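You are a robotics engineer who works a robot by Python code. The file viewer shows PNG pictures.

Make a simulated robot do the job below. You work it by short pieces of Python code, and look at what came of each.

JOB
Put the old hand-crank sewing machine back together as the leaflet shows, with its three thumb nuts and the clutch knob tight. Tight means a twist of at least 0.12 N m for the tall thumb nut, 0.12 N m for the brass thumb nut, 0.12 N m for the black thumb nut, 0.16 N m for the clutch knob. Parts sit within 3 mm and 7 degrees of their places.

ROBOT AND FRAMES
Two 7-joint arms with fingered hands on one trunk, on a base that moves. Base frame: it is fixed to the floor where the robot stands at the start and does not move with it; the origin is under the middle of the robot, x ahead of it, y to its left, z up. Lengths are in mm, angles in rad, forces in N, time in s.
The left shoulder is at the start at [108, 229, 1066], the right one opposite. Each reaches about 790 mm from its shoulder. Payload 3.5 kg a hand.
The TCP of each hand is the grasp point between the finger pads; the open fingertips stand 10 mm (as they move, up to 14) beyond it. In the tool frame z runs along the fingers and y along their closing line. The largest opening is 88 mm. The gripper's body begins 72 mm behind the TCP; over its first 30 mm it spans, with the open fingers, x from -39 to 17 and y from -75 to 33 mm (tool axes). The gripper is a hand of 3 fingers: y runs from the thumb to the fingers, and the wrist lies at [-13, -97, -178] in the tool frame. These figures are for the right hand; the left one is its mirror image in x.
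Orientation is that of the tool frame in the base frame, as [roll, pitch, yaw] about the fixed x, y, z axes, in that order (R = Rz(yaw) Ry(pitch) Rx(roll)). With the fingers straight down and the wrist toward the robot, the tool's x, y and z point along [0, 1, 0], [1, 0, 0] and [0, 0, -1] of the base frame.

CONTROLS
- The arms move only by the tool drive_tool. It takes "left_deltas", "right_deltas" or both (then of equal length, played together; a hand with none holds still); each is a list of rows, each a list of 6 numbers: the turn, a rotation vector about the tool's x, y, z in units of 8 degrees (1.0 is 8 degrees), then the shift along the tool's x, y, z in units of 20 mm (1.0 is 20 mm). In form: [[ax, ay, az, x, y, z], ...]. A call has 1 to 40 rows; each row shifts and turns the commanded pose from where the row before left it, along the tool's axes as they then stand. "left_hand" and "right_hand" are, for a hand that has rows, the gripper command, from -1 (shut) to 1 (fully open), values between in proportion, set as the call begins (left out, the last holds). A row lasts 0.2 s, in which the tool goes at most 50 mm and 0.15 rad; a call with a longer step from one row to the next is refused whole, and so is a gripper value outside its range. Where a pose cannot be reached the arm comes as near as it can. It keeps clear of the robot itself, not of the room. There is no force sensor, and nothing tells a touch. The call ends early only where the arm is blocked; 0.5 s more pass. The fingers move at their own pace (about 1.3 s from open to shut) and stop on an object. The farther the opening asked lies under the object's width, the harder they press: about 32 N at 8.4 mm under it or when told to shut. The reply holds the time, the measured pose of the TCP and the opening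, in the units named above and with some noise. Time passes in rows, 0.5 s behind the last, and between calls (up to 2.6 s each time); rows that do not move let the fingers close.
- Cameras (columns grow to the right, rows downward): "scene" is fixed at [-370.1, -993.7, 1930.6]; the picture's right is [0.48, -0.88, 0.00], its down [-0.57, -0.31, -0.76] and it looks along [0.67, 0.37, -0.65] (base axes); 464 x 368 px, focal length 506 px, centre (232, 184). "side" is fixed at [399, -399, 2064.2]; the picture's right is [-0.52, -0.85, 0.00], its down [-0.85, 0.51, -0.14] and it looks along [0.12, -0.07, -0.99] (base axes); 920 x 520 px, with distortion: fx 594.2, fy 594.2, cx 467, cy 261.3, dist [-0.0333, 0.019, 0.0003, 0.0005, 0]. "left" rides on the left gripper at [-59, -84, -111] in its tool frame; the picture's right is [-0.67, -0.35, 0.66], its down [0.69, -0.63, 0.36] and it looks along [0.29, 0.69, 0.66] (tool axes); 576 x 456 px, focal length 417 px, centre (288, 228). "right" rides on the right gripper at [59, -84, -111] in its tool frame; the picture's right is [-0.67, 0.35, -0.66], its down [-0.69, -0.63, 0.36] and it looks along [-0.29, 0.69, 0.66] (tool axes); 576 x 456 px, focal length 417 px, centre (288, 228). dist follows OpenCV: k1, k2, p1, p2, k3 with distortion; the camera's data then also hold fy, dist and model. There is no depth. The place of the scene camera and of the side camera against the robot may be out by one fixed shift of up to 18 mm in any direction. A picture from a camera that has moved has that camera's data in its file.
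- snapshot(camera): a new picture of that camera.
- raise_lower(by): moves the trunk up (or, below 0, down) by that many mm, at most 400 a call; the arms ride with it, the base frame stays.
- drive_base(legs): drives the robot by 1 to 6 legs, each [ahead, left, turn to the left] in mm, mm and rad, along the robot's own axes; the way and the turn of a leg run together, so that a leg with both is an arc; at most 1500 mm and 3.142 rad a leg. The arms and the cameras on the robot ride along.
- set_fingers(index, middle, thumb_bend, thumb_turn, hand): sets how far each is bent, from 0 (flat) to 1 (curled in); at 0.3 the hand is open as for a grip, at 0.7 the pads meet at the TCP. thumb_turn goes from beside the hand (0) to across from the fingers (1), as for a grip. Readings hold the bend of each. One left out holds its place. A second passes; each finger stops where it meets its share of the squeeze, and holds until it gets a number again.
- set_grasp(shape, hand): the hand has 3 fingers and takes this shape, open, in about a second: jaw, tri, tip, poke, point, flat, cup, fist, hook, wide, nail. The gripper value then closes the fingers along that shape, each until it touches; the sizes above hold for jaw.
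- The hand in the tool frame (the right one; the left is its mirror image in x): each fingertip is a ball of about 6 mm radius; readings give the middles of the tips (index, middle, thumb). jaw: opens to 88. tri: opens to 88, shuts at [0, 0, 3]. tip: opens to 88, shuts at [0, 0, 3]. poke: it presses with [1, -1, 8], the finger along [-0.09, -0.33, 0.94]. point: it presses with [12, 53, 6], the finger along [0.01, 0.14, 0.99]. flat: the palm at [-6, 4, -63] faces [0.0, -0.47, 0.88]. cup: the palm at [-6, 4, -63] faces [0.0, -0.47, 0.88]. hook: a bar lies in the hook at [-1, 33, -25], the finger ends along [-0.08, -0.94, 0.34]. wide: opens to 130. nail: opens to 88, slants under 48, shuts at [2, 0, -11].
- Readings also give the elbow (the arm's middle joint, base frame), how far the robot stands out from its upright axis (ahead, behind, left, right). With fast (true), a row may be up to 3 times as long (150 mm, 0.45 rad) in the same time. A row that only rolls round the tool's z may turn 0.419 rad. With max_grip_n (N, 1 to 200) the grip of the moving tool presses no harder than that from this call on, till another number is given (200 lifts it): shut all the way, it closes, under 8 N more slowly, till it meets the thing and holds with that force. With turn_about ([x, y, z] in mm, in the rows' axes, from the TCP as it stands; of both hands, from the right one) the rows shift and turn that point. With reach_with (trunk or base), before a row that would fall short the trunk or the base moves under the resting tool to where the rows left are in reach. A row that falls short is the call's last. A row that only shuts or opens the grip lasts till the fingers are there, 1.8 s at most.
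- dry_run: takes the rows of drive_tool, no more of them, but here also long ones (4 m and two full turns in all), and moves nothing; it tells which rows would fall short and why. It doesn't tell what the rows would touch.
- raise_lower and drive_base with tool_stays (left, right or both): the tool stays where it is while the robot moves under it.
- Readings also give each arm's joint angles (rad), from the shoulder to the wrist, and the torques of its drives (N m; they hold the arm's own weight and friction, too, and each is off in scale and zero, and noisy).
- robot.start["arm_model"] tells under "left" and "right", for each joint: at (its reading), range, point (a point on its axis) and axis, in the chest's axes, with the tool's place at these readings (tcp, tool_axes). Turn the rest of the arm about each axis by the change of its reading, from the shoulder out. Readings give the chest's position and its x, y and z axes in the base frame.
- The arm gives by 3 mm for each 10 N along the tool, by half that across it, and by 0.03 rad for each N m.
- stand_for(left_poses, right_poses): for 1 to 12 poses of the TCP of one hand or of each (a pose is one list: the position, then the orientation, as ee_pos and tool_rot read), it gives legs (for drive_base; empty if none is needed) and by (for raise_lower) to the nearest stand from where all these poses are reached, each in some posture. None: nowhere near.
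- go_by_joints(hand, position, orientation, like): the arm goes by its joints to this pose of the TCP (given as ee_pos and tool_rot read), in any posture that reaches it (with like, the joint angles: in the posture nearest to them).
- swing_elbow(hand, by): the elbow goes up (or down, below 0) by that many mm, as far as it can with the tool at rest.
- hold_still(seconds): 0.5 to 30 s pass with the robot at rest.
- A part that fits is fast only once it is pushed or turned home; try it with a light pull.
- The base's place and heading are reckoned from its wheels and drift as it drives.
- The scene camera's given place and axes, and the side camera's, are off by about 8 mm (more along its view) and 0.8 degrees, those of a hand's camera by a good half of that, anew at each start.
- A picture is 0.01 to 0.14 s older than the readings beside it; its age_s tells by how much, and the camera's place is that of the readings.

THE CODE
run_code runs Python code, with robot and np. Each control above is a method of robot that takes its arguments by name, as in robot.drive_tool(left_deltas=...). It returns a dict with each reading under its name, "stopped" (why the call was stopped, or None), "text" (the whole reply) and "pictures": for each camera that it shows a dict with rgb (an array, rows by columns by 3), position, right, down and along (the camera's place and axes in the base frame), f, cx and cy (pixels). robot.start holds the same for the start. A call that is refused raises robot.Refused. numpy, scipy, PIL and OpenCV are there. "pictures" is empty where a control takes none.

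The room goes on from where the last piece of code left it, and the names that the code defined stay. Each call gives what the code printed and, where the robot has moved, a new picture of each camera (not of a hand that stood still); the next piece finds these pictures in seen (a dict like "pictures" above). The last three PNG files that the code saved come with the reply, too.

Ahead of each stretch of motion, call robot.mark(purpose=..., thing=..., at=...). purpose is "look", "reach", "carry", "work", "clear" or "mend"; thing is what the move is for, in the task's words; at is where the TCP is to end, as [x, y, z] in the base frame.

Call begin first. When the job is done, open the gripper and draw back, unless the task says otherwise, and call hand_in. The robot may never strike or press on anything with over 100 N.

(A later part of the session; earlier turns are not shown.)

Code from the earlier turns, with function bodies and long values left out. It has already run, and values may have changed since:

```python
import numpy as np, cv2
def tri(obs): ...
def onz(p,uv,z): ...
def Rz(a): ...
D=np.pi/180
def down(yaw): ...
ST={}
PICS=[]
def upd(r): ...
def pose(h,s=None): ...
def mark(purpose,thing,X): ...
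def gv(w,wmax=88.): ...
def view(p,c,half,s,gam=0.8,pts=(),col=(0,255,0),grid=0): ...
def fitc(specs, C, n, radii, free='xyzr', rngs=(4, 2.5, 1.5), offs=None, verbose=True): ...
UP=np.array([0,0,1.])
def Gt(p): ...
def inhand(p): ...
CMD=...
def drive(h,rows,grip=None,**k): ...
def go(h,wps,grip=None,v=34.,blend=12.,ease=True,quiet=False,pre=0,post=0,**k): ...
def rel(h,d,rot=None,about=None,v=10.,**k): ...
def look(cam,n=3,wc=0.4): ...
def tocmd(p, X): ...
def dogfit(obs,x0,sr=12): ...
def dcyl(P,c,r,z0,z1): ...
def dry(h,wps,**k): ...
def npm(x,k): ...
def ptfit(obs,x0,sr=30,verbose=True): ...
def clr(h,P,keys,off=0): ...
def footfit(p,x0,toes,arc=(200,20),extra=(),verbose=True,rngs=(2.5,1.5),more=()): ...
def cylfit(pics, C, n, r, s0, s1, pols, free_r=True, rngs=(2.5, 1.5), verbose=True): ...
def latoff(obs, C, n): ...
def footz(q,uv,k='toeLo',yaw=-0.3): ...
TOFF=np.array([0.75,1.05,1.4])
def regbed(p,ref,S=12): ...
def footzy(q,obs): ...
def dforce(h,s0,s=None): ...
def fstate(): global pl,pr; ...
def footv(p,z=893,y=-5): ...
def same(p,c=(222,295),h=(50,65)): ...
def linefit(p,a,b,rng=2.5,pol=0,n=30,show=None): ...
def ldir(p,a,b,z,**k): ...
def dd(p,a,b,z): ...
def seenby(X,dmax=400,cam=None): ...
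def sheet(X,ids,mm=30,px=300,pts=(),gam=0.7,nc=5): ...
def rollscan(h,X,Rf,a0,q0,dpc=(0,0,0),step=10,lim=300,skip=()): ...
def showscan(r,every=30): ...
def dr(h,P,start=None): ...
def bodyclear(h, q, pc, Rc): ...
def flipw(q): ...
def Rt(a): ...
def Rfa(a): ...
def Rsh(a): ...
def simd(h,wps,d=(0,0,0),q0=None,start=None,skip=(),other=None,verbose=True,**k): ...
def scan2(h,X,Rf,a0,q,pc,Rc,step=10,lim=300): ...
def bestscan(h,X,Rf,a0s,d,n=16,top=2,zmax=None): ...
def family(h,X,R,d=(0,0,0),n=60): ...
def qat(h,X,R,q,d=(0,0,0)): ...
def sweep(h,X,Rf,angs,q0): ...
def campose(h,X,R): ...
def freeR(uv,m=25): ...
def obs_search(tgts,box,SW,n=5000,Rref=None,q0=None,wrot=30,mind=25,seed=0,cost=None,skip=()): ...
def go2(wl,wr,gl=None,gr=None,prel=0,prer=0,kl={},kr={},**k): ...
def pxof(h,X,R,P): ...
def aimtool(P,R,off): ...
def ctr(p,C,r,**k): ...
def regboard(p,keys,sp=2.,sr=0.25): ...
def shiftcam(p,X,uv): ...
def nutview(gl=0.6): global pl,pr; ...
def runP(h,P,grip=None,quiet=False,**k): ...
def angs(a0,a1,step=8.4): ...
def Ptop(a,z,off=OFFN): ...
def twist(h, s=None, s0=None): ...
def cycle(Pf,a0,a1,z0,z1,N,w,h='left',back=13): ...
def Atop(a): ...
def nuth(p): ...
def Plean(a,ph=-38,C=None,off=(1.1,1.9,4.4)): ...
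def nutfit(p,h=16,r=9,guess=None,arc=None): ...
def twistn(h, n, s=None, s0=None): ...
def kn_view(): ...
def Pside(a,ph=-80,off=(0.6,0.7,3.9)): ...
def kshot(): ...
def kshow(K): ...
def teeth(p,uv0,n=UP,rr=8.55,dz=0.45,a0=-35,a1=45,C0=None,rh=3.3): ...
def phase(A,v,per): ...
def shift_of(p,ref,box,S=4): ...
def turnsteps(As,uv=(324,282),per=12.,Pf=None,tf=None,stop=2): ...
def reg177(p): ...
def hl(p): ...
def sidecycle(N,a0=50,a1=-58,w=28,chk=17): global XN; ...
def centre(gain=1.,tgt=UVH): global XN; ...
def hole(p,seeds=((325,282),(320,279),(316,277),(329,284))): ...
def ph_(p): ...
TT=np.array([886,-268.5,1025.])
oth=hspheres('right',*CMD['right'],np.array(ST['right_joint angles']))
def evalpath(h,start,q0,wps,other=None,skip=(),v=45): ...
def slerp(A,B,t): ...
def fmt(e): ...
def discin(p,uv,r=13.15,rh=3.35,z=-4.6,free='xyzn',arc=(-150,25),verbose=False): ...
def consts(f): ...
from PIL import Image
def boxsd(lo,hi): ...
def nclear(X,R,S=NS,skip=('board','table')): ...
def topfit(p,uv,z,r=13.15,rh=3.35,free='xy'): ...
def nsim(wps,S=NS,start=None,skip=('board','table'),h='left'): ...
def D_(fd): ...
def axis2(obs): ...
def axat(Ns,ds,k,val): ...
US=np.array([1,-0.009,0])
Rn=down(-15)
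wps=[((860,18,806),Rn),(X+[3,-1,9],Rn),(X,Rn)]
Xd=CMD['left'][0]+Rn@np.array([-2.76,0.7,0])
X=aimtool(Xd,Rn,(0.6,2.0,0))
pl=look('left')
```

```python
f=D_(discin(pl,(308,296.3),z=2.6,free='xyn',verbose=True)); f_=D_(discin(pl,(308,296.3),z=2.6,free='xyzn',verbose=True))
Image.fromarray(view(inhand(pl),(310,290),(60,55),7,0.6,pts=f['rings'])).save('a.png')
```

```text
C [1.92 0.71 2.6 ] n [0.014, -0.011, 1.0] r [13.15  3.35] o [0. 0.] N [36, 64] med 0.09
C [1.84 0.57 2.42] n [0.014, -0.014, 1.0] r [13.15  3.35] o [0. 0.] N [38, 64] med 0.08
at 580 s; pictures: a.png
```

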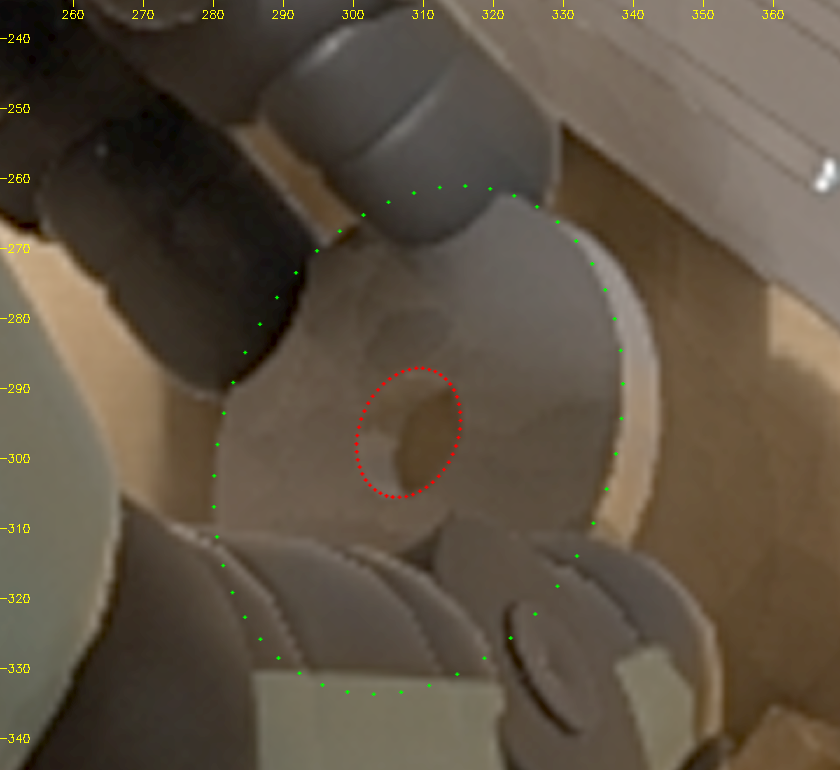

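```python
TA=np.array([886,-268.4,1025.4])
RT_=Rz(-0.5)@Rt(120) if abs(Rz(90)[0,0])<1e-6 else Rz(-0.5*D)@Rt(120)
Xe=aimtool(TA+np.array([-7,0,0]),RT_,(1.8,0.65,2.5)); print(Xe,RT_[:,2])
wps=[((850,5,860),down(-30)),((885,-60,990),down(-62)),((850,-135,1022),slerp(down(-80),Rt(120),0.15)),(TT+np.array([-58,25,0]),slerp(down(-80),Rt(120),0.8)),(Xe+[-28,1,0],RT_),(Xe,RT_)]
simd('left',wps,other=oth)
go('left',wps,v=30)
pl=look('left'); pr=look('right'); s0=ST.copy()
print(ST['left_width'],ST['left_fingertips'],pl['id'],pr['id'])
Image.fromarray(np.hstack([view(pl,(325,298),(60,55),7,0.6),view(pr,(145,350),(60,55),7,0.6)])).save('a.png')
```

```text
[ 876.51 -266.92 1024.17] [ 1.   -0.01  0.  ]
left rows 30 err 0.2 dq 0.16 m 0.08 min|q6| 1.12 q [ 2.01  0.18 -1.73  1.95  0.83 -1.68  0.6 ] elb [ 807.   34. 1231.] 
    clear [(26.2, 'fplate', 0, 0), (-4.2, 'tstud', 0, 29)] other 49
left t 587.1 cmd [ 876.5 -266.9 1024.2] rd [ 2.6 -0.5 -1. ] G [2.5 0.3 0.2] rot [-0.   0.3 -0. ] w 16.8 F [ 0.1  0.1 -0.4] t567 [-0.15 -0.04  0.04]
     elb [ 812.   36. 1228.] q [ 2.01  0.2  -1.72  1.97  0.83 -1.68  0.59]
16.8 [[-7.9, 11.5, 3.0], [7.7, 15.1, 2.9], [-1.5, -16.5, 2.5]] 345 346
at 587 s; pictures: scene, left, side, a.png
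```

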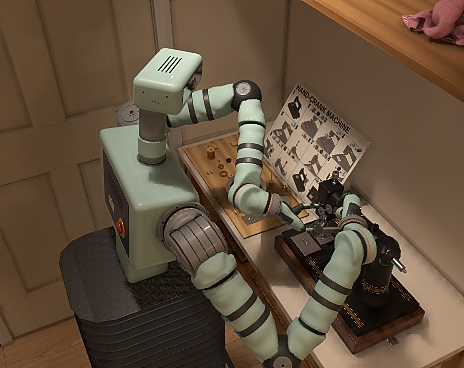

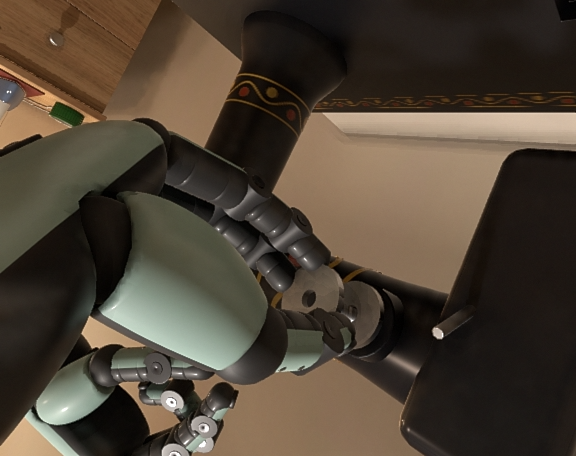

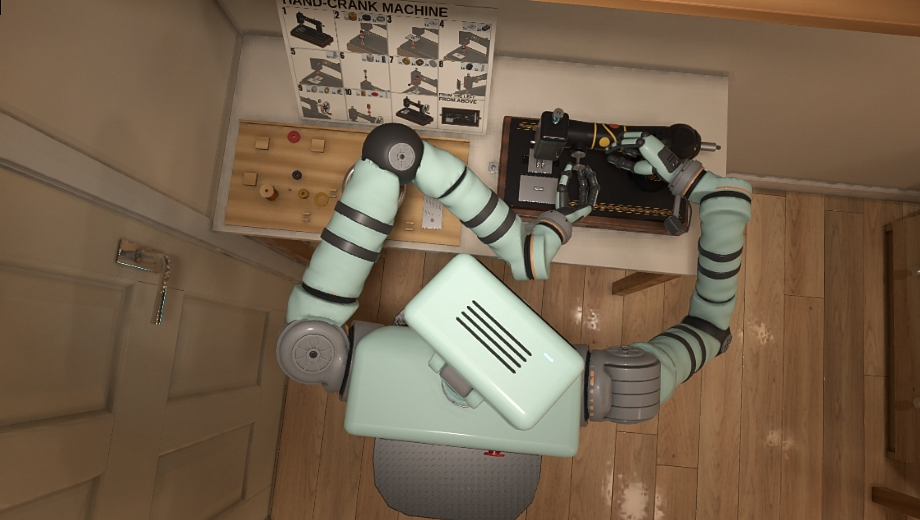

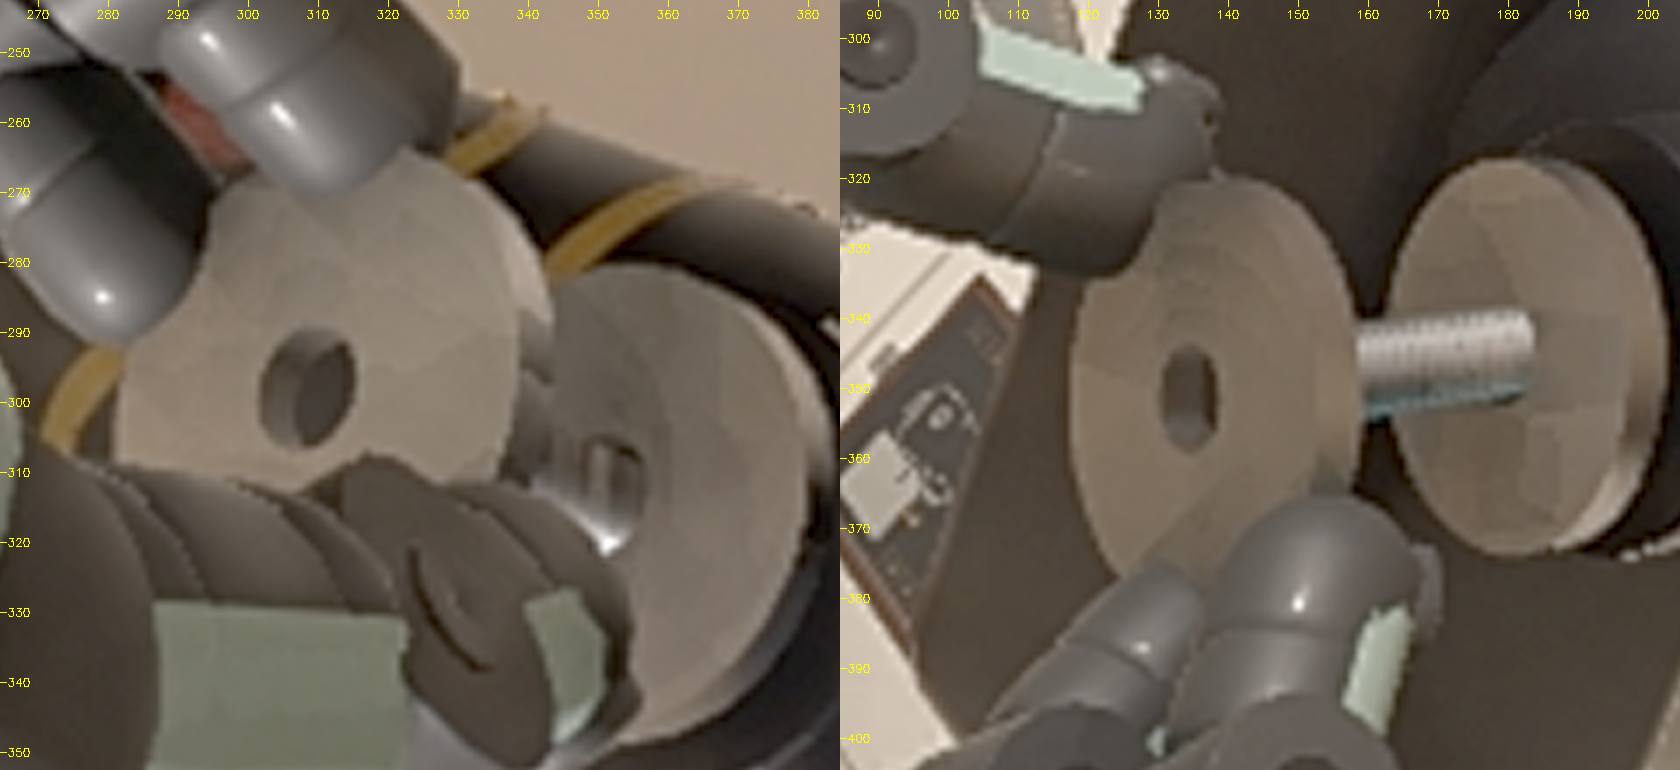

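```python
Xg,Rg=Gt(pl)
fdd=D_(discin(pl,(308.5,298),z=2.5,free='xyn',verbose=True)); Cd=Xg+Rg@fdd['C']; nd=Rg@fdd['n']
pr2,e=shiftcam(pr,Cd,(134.6,351.3)); print('disc',Cd,nd,'shift',e)
C1,_=tri([(pl,(349.5,313.5)),(pr2,(179.7,345.6))]); print(C1,_)
f1=fitc([(pl,0,{}),(pr2,0,{})],C1,US,[13.15],free='xyz',rngs=(2.5,1.5))
print('d1-d2',f1['C']-Cd)
Image.fromarray(np.hstack([view(pl,(335,305),(60,55),7,0.6,pts=[f1['rings'][0],[f1['C']+[0,0,0.3]-US*s for s in range(0,30,3)],[Cd]]),view(pr2,(155,350),(60,55),7,0.6,pts=[f1['rings'][0],[f1['C']+[0,0,0.3]-US*s for s in range(0,30,3)],[Cd]])])).save('a.png')
```

```text
C [ 1.97 -0.04  2.5 ] n [-0.018, -0.015, 1.0] r [13.15  3.35] o [0. 0.] N [37, 72] med 0.26
disc [ 880.55 -267.97 1025.65] [ 1.    0.01 -0.01] shift [-1.63  0.92 -0.5 ]
[ 905.43 -267.85 1024.83] [0.38 0.38]
C [ 905.43 -267.53 1024.68] n  r [13.15] o  N [51, 65] med 0.31
d1-d2 [24.89  0.43 -0.97]
at 587 s; pictures: a.png
```

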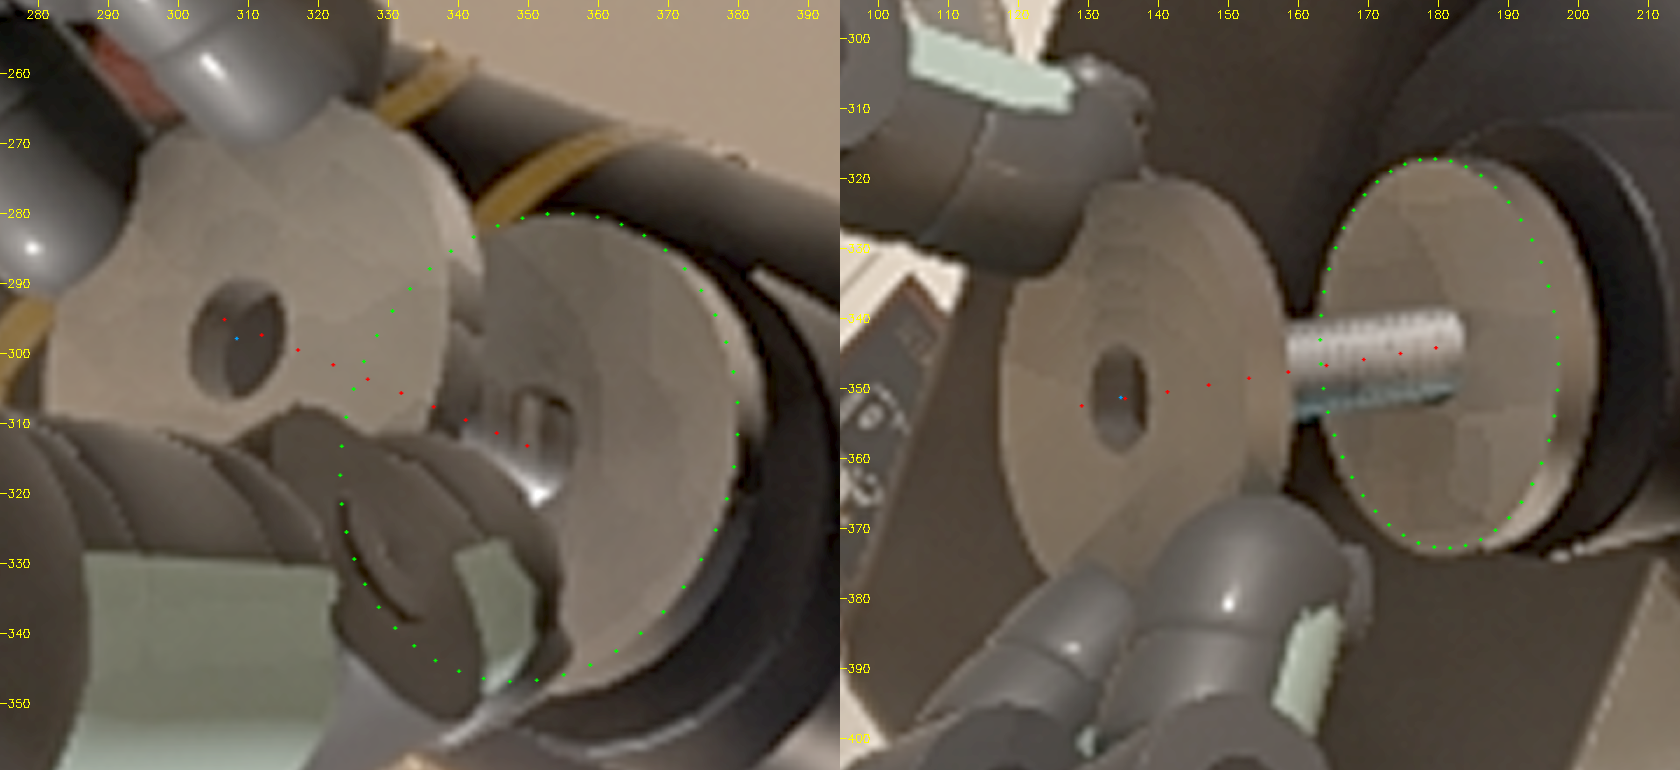

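```python
X0,R0=CMD['left']
go('left',[(X0+[1.5,0.6,-0.55],R0),(X0+[8.5,0.55,-0.55],R0)],v=2.0,blend=0.5); print(dforce('left',s0))
pl=look('left'); pr=look('right')
fdd=D_(discin(pl,(308.5,298),z=2.5,free='xyn',verbose=True))
Image.fromarray(np.hstack([view(pl,(325,298),(60,55),7,0.6),view(pr,(155,350),(60,55),7,0.6)])).save('a.png')
```

```text
left t 588.6 cmd [ 885.  -266.4 1023.6] rd [0.7 0.3 0.3] G [ 0.5  1.2 -1.6] rot [0.  0.3 0. ] w 16.8 F [-0.9  1.   0.3] t567 [-0.13  0.08 -0.03]
     elb [ 811.   40. 1231.] q [ 2.    0.21 -1.72  1.96  0.81 -1.65  0.58]
[-1.1  1.1  0.7]
C [ 2.12 -0.12  2.5 ] n [-0.017, 0.004, 1.0] r [13.15  3.35] o [0. 0.] N [38, 58] med 0.11
at 589 s; pictures: scene, left, side, a.png
```

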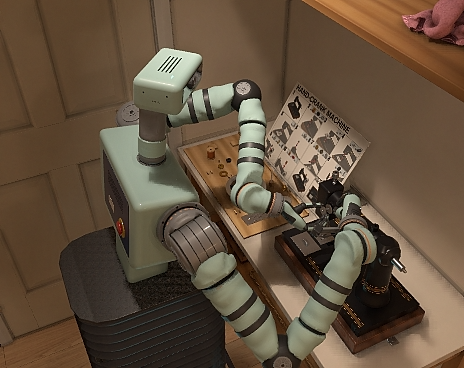

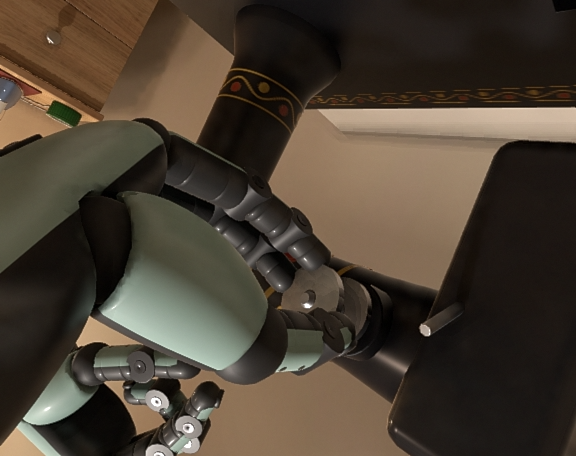

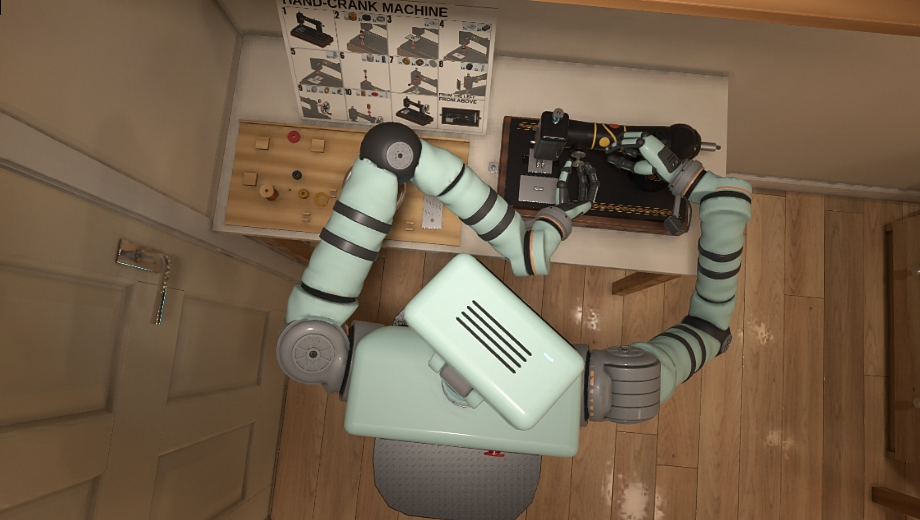

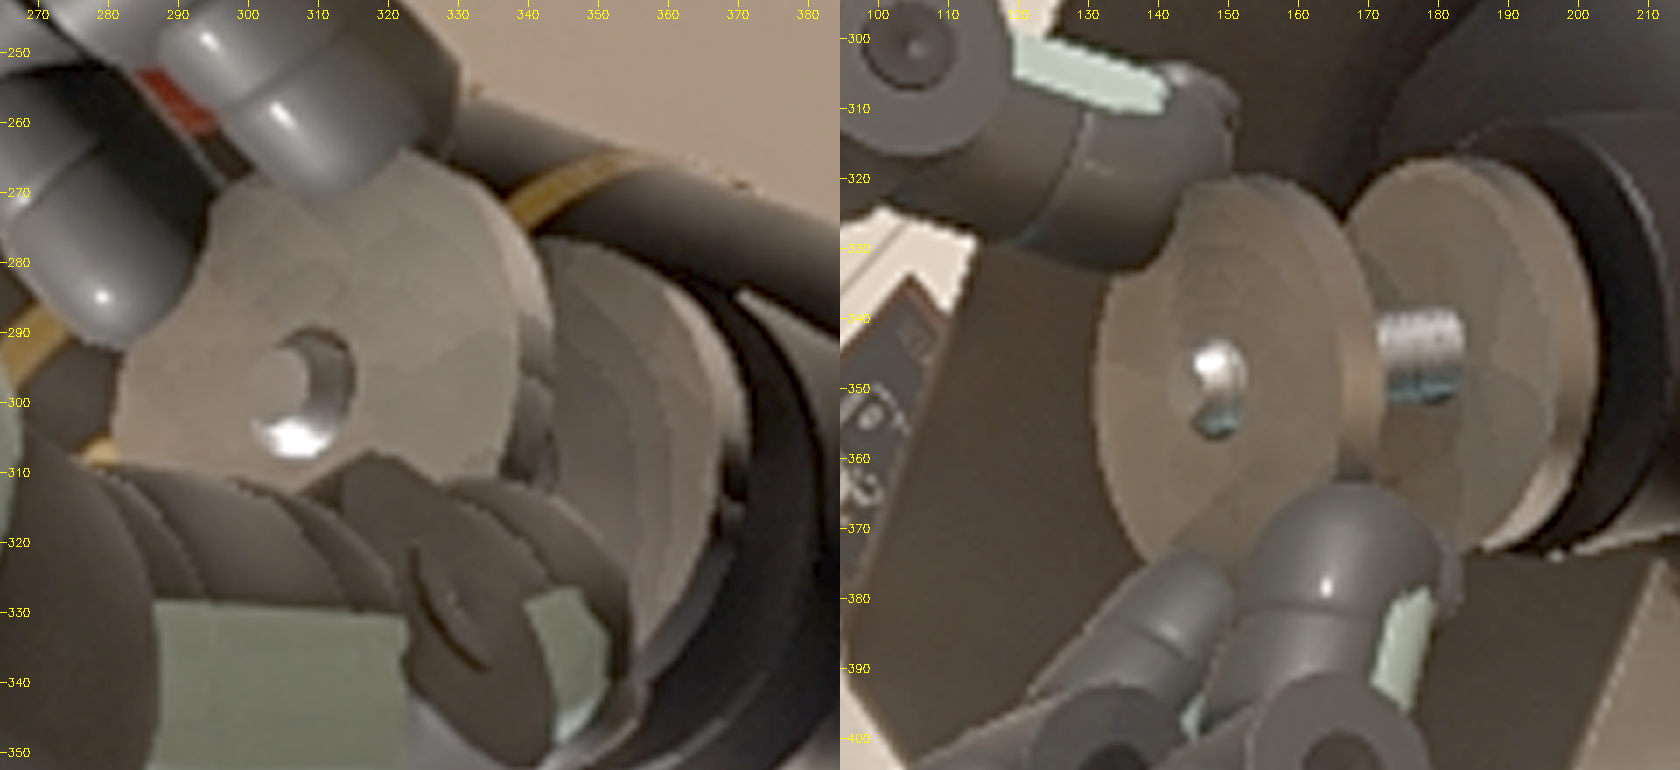

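```python
rel('left',US*15.5+np.array([0,0.3,0.3]),v=3.5); print(dforce('left',s0))
pl=look('left'); pr=look('right')
fdd=D_(discin(pl,(308.5,298),z=2.5,free='xyn',verbose=True))
Image.fromarray(np.hstack([view(pl,(325,298),(60,55),7,0.6),view(pr,(175,345),(60,55),7,0.6)])).save('a.png')
for i,uv,d in seenby(np.array([988.5,82.5,795]),dmax=260): print(i,uv,d)
```

```text
left t 590.3 cmd [ 900.5 -266.2 1023.9] rd [ 1.4 -2.2  0.4] G [-0.4 -0.3  0.5] rot [-0.   0.3 -0.2] w 16.9 F [-0.2  0.5 -0. ] t567 [-0.11  0.04 -0.01]
     elb [ 810.   43. 1235.] q [ 2.    0.22 -1.75  1.92  0.77 -1.58  0.55]
[-0.7  0.8  0.4]
C [1.97 0.05 2.5 ] n [-0.021, -0.005, 1.0] r [13.15  3.35] o [0. 0.] N [34, 43] med 0.12
52 [333, 65] 223
54 [236, 75] 202
55 [327, 64] 216
103 [353, 318] 223
104 [268, 286] 175
105 [264, 287] 175
106 [350, 320] 224
318 [244, 241] 234
319 [187, 209] 214
320 [181, 204] 212
321 [218, 222] 224
338 [169, 442] 238
339 [100, 440] 219
340 [94, 439] 217
341 [140, 438] 229
at 590 s; pictures: scene, left, side, a.png
```

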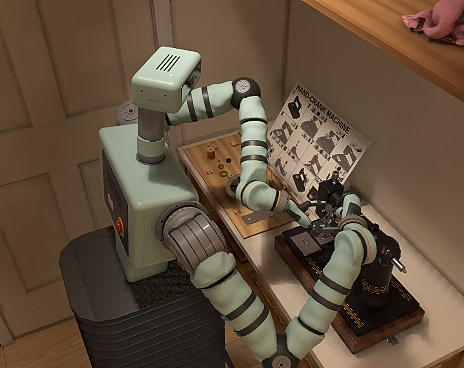

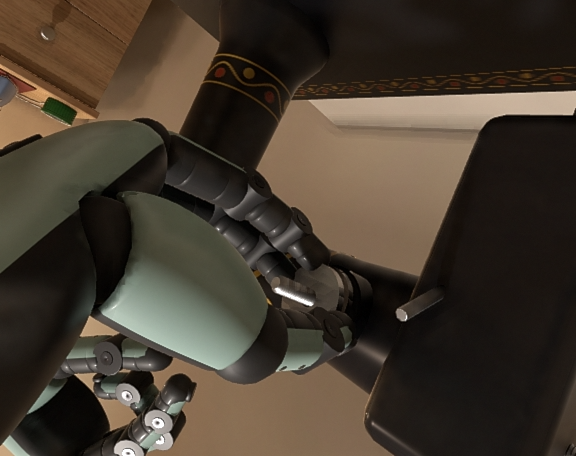

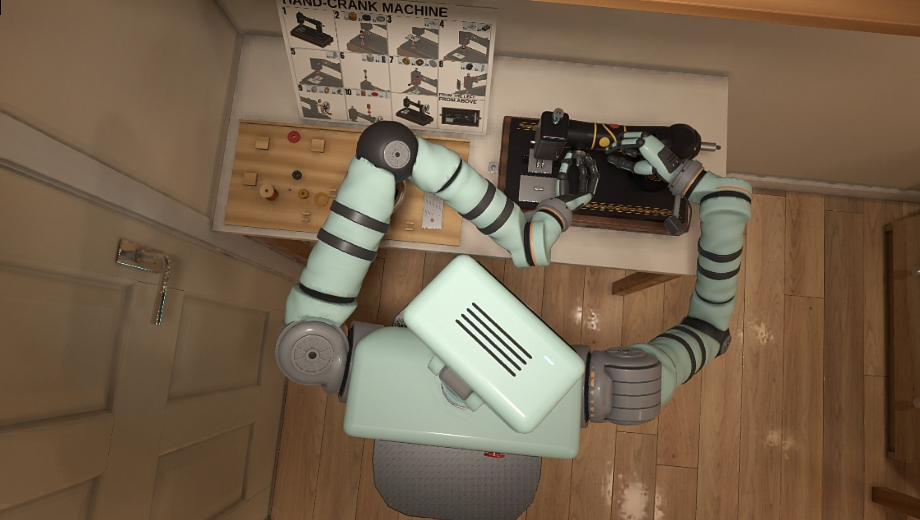

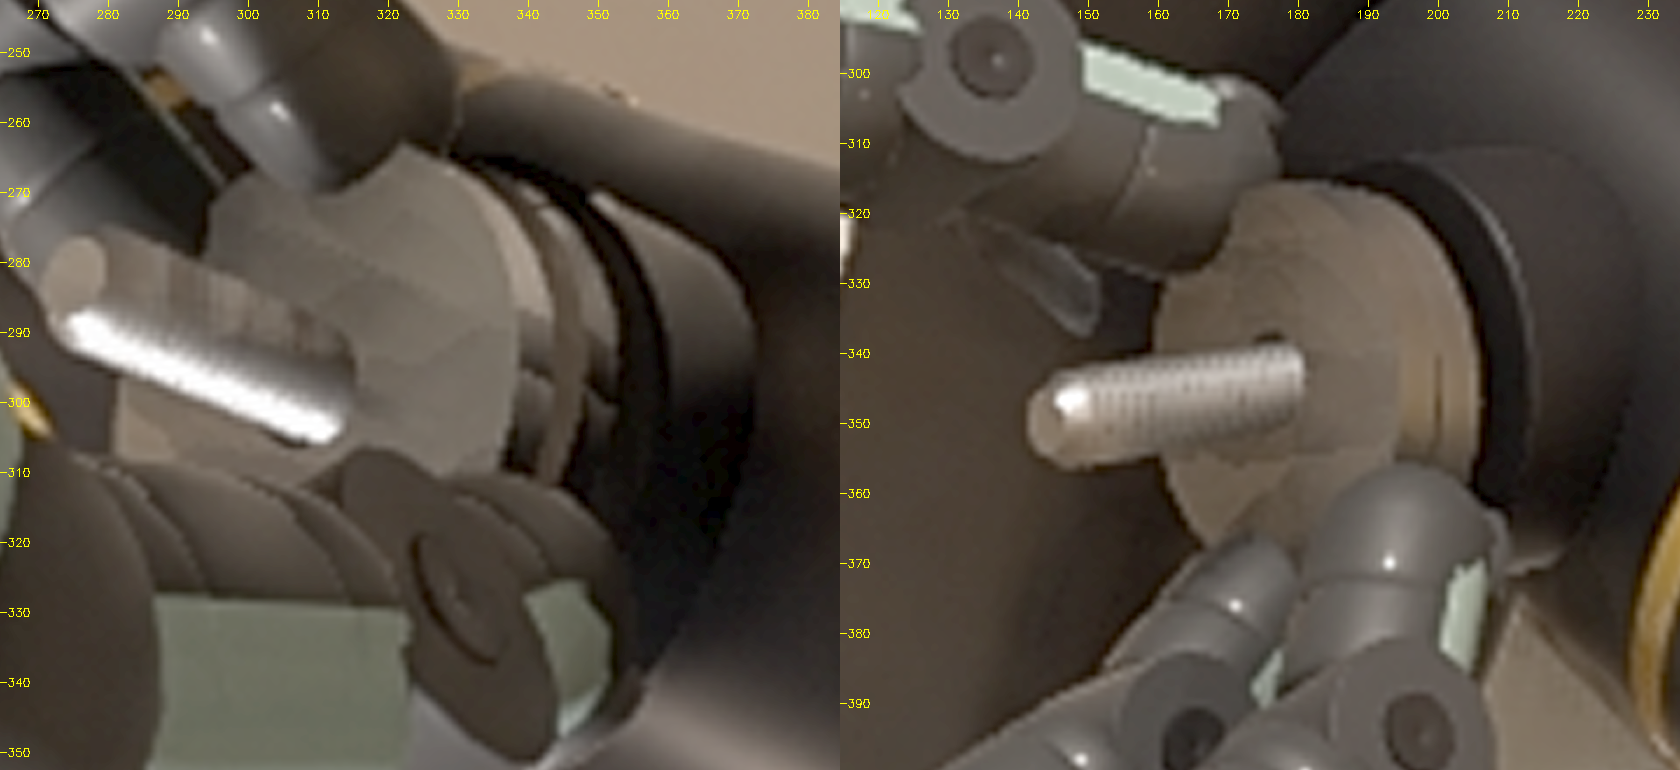

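```python
rel('left',US*2.6,v=1.5); print(dforce('left',s0))
pl=look('left'); pr=look('right')
Image.fromarray(np.hstack([view(pl,(325,298),(60,55),7,0.6),view(pr,(175,345),(60,55),7,0.6)])).save('a.png')
P_={p['id']:p for p in PICS}
ims=[view(P_[i],uv,(32,32),9,0.7) for i,uv in [(52,(333,65)),(54,(236,75)),(103,(353,318)),(338,(171,428)),(339,(100,428)),(341,(140,428))]]
Image.fromarray(np.vstack([np.hstack(ims[:3]),np.hstack(ims[3:])])).save('b.png')
```

```text
left t 591.3 cmd [ 903.1 -266.2 1023.9] rd [ 0.7 -0.7 -1.2] G [ 1.1 -0.7 -1.3] rot [ 0.1  0.3 -0. ] w 16.9 F [-1.  -0.1 -0.9] t567 [-0.13 -0.16 -0.07]
[-1.5  0.2 -0.5]
at 591 s; pictures: scene, side, a.png, b.png
```

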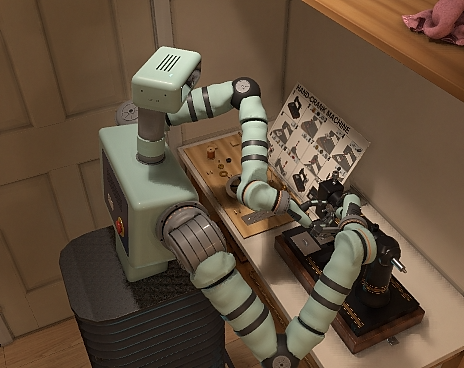

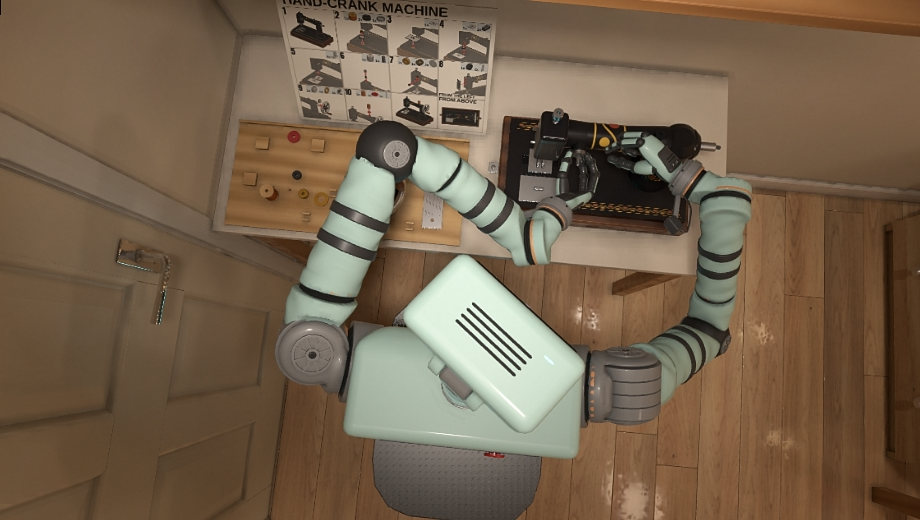

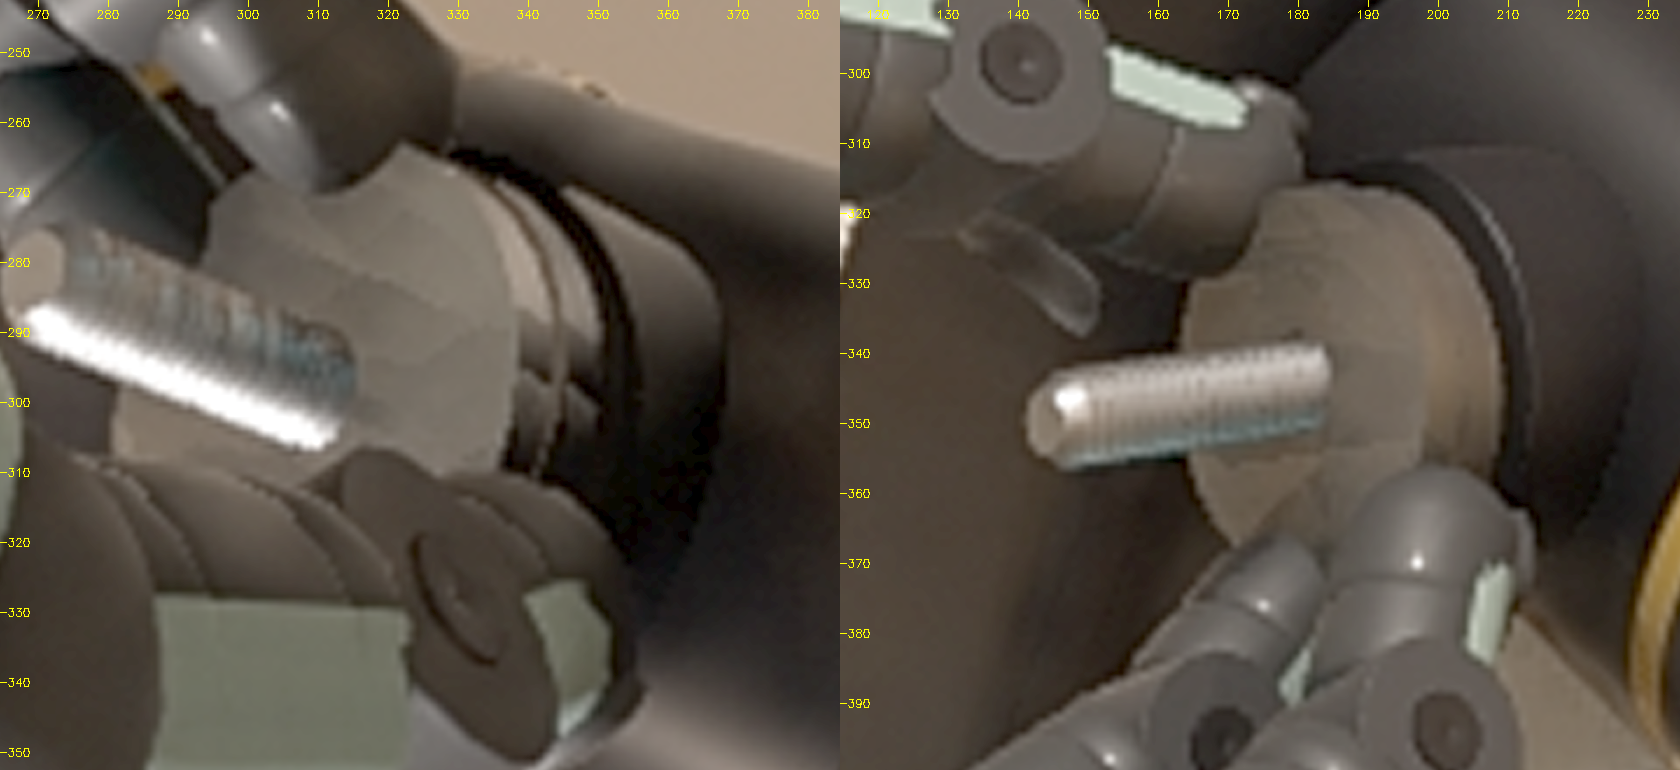

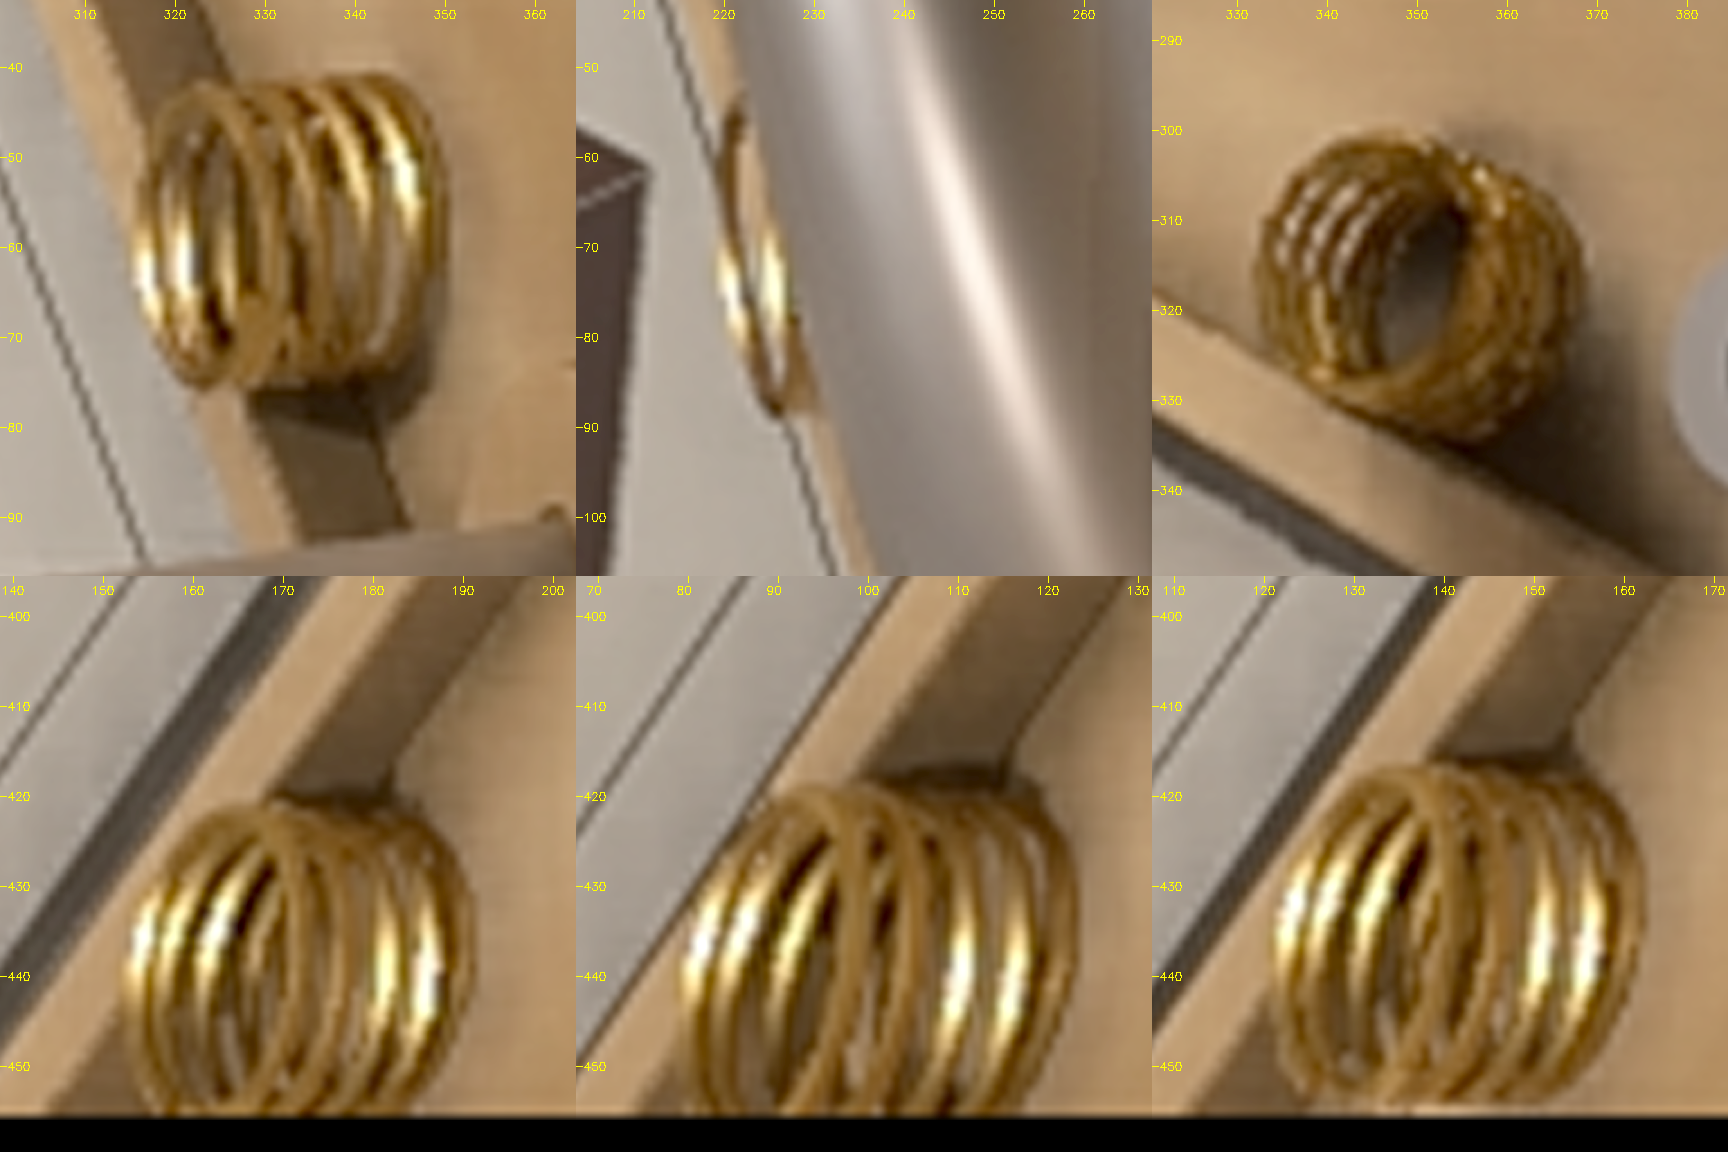

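```python
X0,R0=CMD['left']
for yaw in (-106,-100):
    Rs_=down(yaw); Xs=aimtool(np.array([987,82.5,0]),Rs_,(1.0,2.0,0)); Xs[2]=830
    wps=[(X0-US*40,R0),(TT+np.array([-55,25,0]),slerp(down(-80),Rt(120),0.8)),((850,-130,1020),slerp(down(-80),Rt(120),0.15)),((950,40,940),down(-95)),(Xs+[0,0,30],Rs_),(Xs,Rs_),(Xs-[0,0,27],Rs_)]
    r=simd('left',wps,other=oth,skip=('tspring','tstud'))
for i in (52,103,341,338):
    pass
top,_=tri([(P_[52],(323.3,59)),(P_[103],(344.3,314.3)),(P_[341],(132.7,436))]); print(top,_)
```

```text
left rows 28 err 0.2 dq 0.2 m 0.35 min|q6| 1.12 q [ 1.12  0.8  -1.1   1.09  2.41 -1.47 -1.11] elb [ 771.  285. 1056.] 
    clear [(11.5, 'arm', 0, 0), (20.7, 'pin', 3, 25), (-0.1, 'rail', 1, 27)] other 47
left rows 28 err 0.2 dq 0.2 m 0.35 min|q6| 1.12 q [ 1.1   0.84 -1.1   1.16  2.36 -1.37 -1.04] elb [ 764.  295. 1056.] 
    clear [(11.5, 'arm', 0, 0), (18.0, 'pin', 3, 25), (1.2, 'rail', 1, 27)] other 47
[987.73  80.08 800.08] [0.83 0.74 0.48]
at 591 s; pictures: none, as the robot has not moved
```

```python
mark('clear','second tension disc',X0-US*40)
drive('left',[[0]*6],grip=gv(34))
Rs_=down(-104); Xs=aimtool(np.array([986,81.5,0]),Rs_,(1.0,2.0,0)); Xs[2]=827
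wps=[(X0-US*40,R0),(TT+np.array([-55,25,0]),slerp(down(-80),Rt(120),0.8)),((850,-130,1020),slerp(down(-80),Rt(120),0.15)),((950,40,940),down(-95)),(Xs+[0,0,35],Rs_),(Xs,Rs_)]
mark('reach','tension spring',Xs)
go('left',wps,v=34)
pl=look('left'); pr=look('right')
Image.fromarray(np.hstack([view(pl,(340,305),(70,55),7,0.6),view(pr,(175,345),(60,55),7,0.6)])).save('a.png')
```

```text
left t 599.4 cmd [985.5  83.7 827. ] rd [-0.   0.6 -2.7] G [ 0.2  0.4 -3.2] rot [0.  0.1 0.1] w 31.9 F [0.5 0.7 1.2] t567 [0.06 0.04 0.03]
     elb [ 770.  298. 1066.] q [ 1.11  0.86 -1.06  1.2   2.39 -1.46 -1.01]
at 599 s; pictures: scene, left, side, a.png
```

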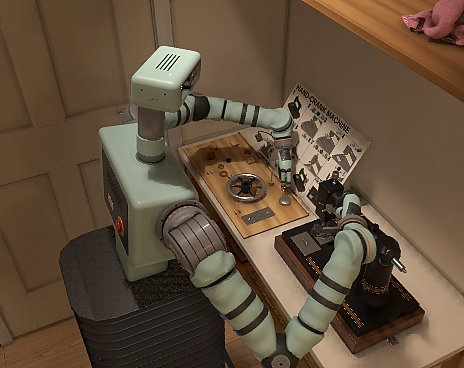

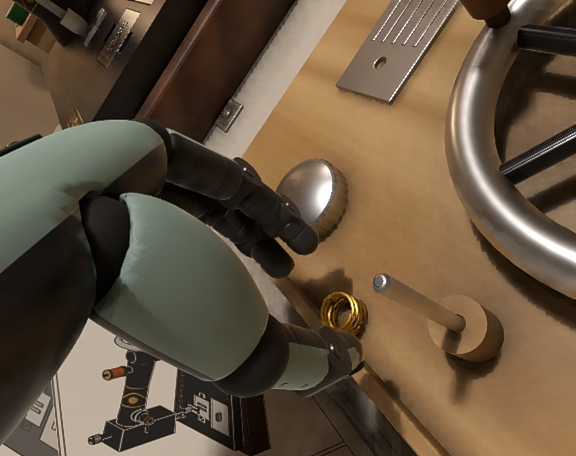

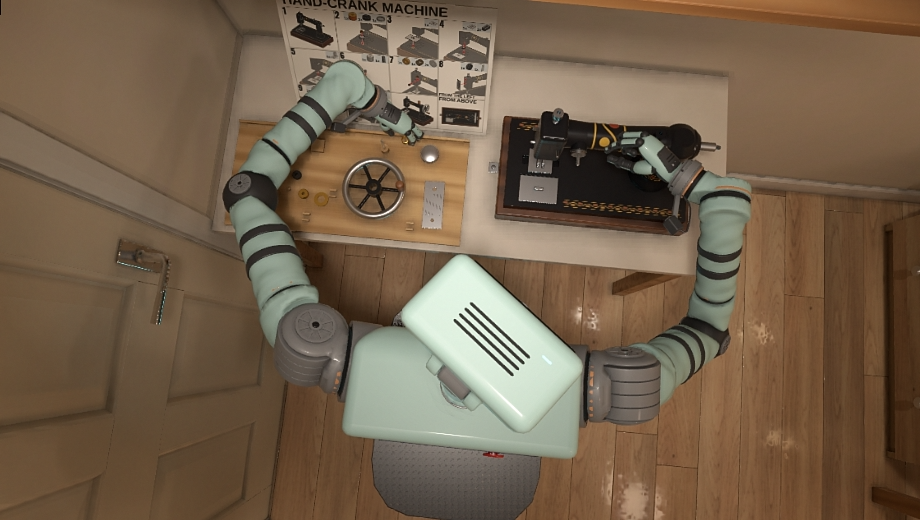

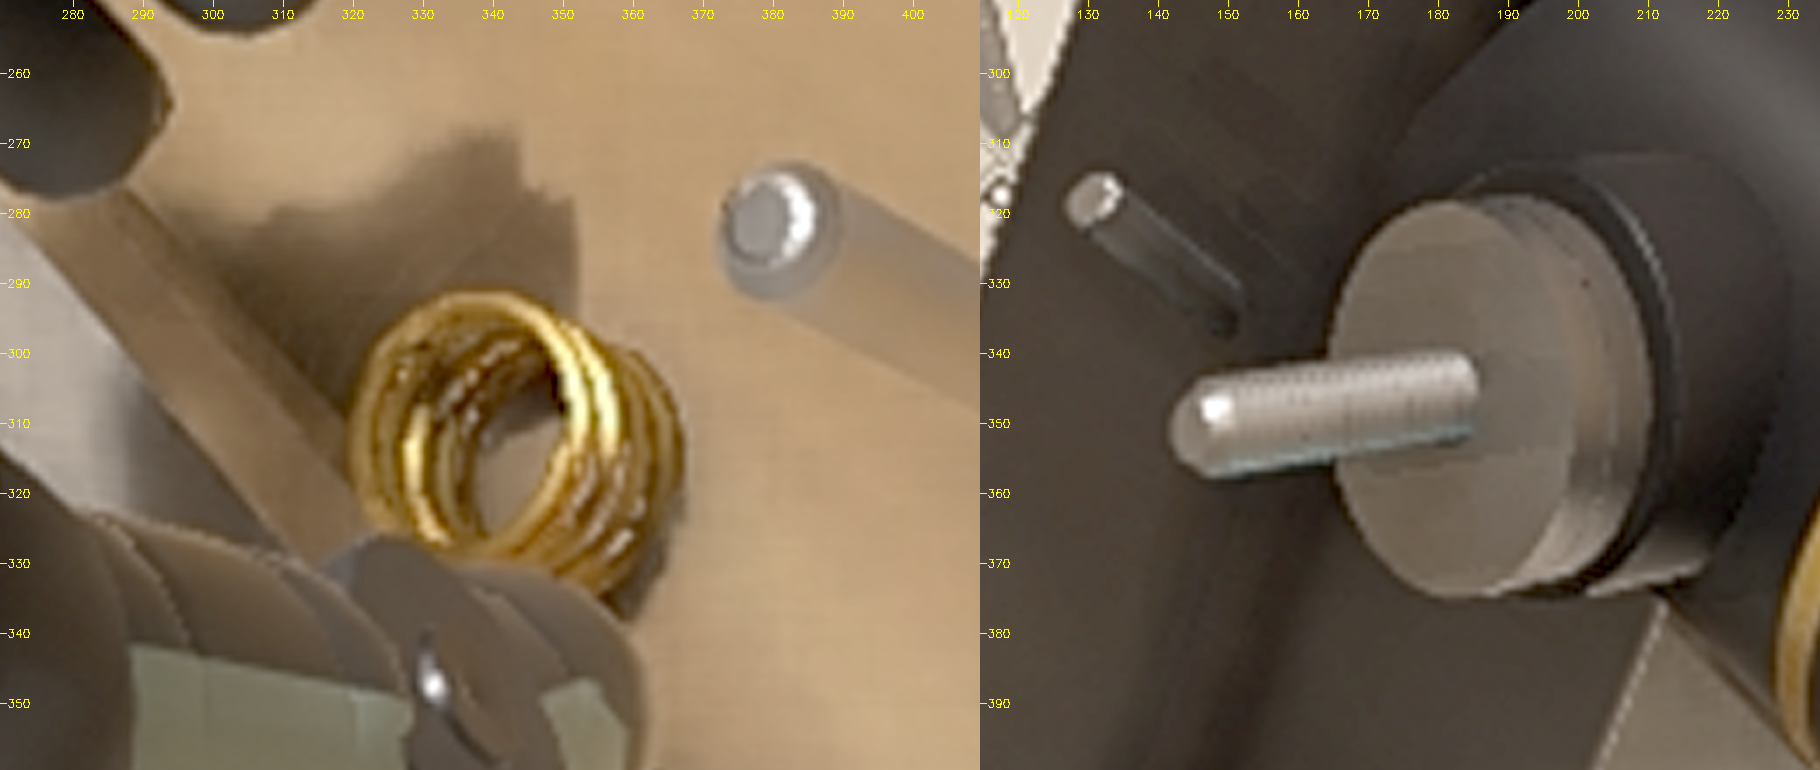

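```python
print(tri([(P_[52],(323.3,59)),(P_[103],(344.3,314.3)),(P_[341],(132.7,436)),(pl,(336.7,310.3))]))
for z in (798,800,802):
    f=fitc([(pl,0,{})],onz(pl,(336.7,310.3),z),UP,[8.0],free='xyr',rngs=(1.5,1.0))
for z in (789.2,): print('rail foot',onz(pl,(287.5,276.5),z),onz(pl,(319,312),z))
for z in (795,797,799): print('rail top',z,onz(pl,(282,281),z),onz(pl,(320,325),z),onz(pl,(274,283),z),onz(pl,(312,328),z))
print(Gt(pl)[0],pose('left')[0],ST['left_fingertips'])
print('stand',fitc([(pl,0,{})],onz(pl,(458,324),803),UP,[12.0],free='xyr',rngs=(4,2,1.0))['C'])
print('pin top',onz(pl,(380,281.5),849))
pSP=pl
```

```text
(array([988.15,  80.05, 800.07]), array([1.1 , 0.36, 0.7 , 0.93]))
C [989.97  77.86 798.  ] n  r [7.96] o  N [58] med 0.15
C [989.45  79.36 800.  ] n  r [7.86] o  N [61] med 0.18
C [988.97  81.03 802.  ] n  r [7.83] o  N [55] med 0.21
rail foot [997.77  36.03 789.2 ] [998.23  64.69 789.2 ]
rail top 795 [999.56  40.48 795.  ] [999.99  73.68 795.  ] [1003.26   36.81  795.  ] [1003.52   71.24  795.  ]
rail top 797 [998.91  42.47 797.  ] [999.34  75.19 797.  ] [1002.56   38.86  797.  ] [1002.82   72.78  797.  ]
rail top 799 [998.26  44.46 799.  ] [998.68  76.7  799.  ] [1001.86   40.9   799.  ] [1002.11   74.33  799.  ]
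[985.56  84.   825.23] [985.47  84.33 824.3 ] [[-6.9, 22.6, 4.3], [8.2, 22.1, 2.9], [-0.3, -23.1, 3.4]]
C [963.5  122.36 803.  ] n  r [12.03] o  N [28] med 0.37
stand [963.5  122.36 803.  ]
pin top [963.94 121.14 849.  ]
at 599 s; pictures: none, as the robot has not moved
```

```python
p=P_[318]; print([ (z,onz(p,(448,22.5),z)) for z in (795,797,799)],onz(p,(455.5,37.5),789.2))
Rs_=down(-106)
Cc=tocmd(pl,np.array([989.45,79.4,800])); print(Cc)
X=aimtool(Cc+[-2,0,0],Rs_,(0.8,1.2,0)); X[2]=805.3
s0=ST.copy()
go('left',[(X+[0,0,12],Rs_),(X,Rs_)],grip=gv(25),v=6,blend=4); print(dforce('left',s0))
pl=look('left'); q=inhand(pl); print(ST['left_fingertips'])
Image.fromarray(view(q,(305,285),(75,70),6,0.6,pts=[np.array(ST['left_fingertips'])+TOFF])).save('a.png')
```

```text
[(795, array([1000.54,  -64.47,  795.  ])), (797, array([998.12, -63.8 , 797.  ])), (799, array([995.71, -63.14, 799.  ]))] [996.   -62.77 789.2 ]
[989.4   79.08 801.77]
left t 601.1 cmd [987.   80.5 805.3] rd [ 0.8 -0.3 -1.1] G [ 0.1  0.2 -1.9] rot [-0.2 -0.2  0.3] w 26.7 F [-0.4  0.7  1.8] t567 [-0.02  0.06 -0.04]
     elb [ 772.  287. 1054.] q [ 1.1   0.8  -1.06  1.13  2.37 -1.48 -1.07]
[-0.8  0.1  0.8]
[[-6.7, 19.2, 2.9], [6.5, 19.4, 3.4], [-0.1, -19.3, 1.7]]
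at 601 s; pictures: scene, left, side, a.png
```

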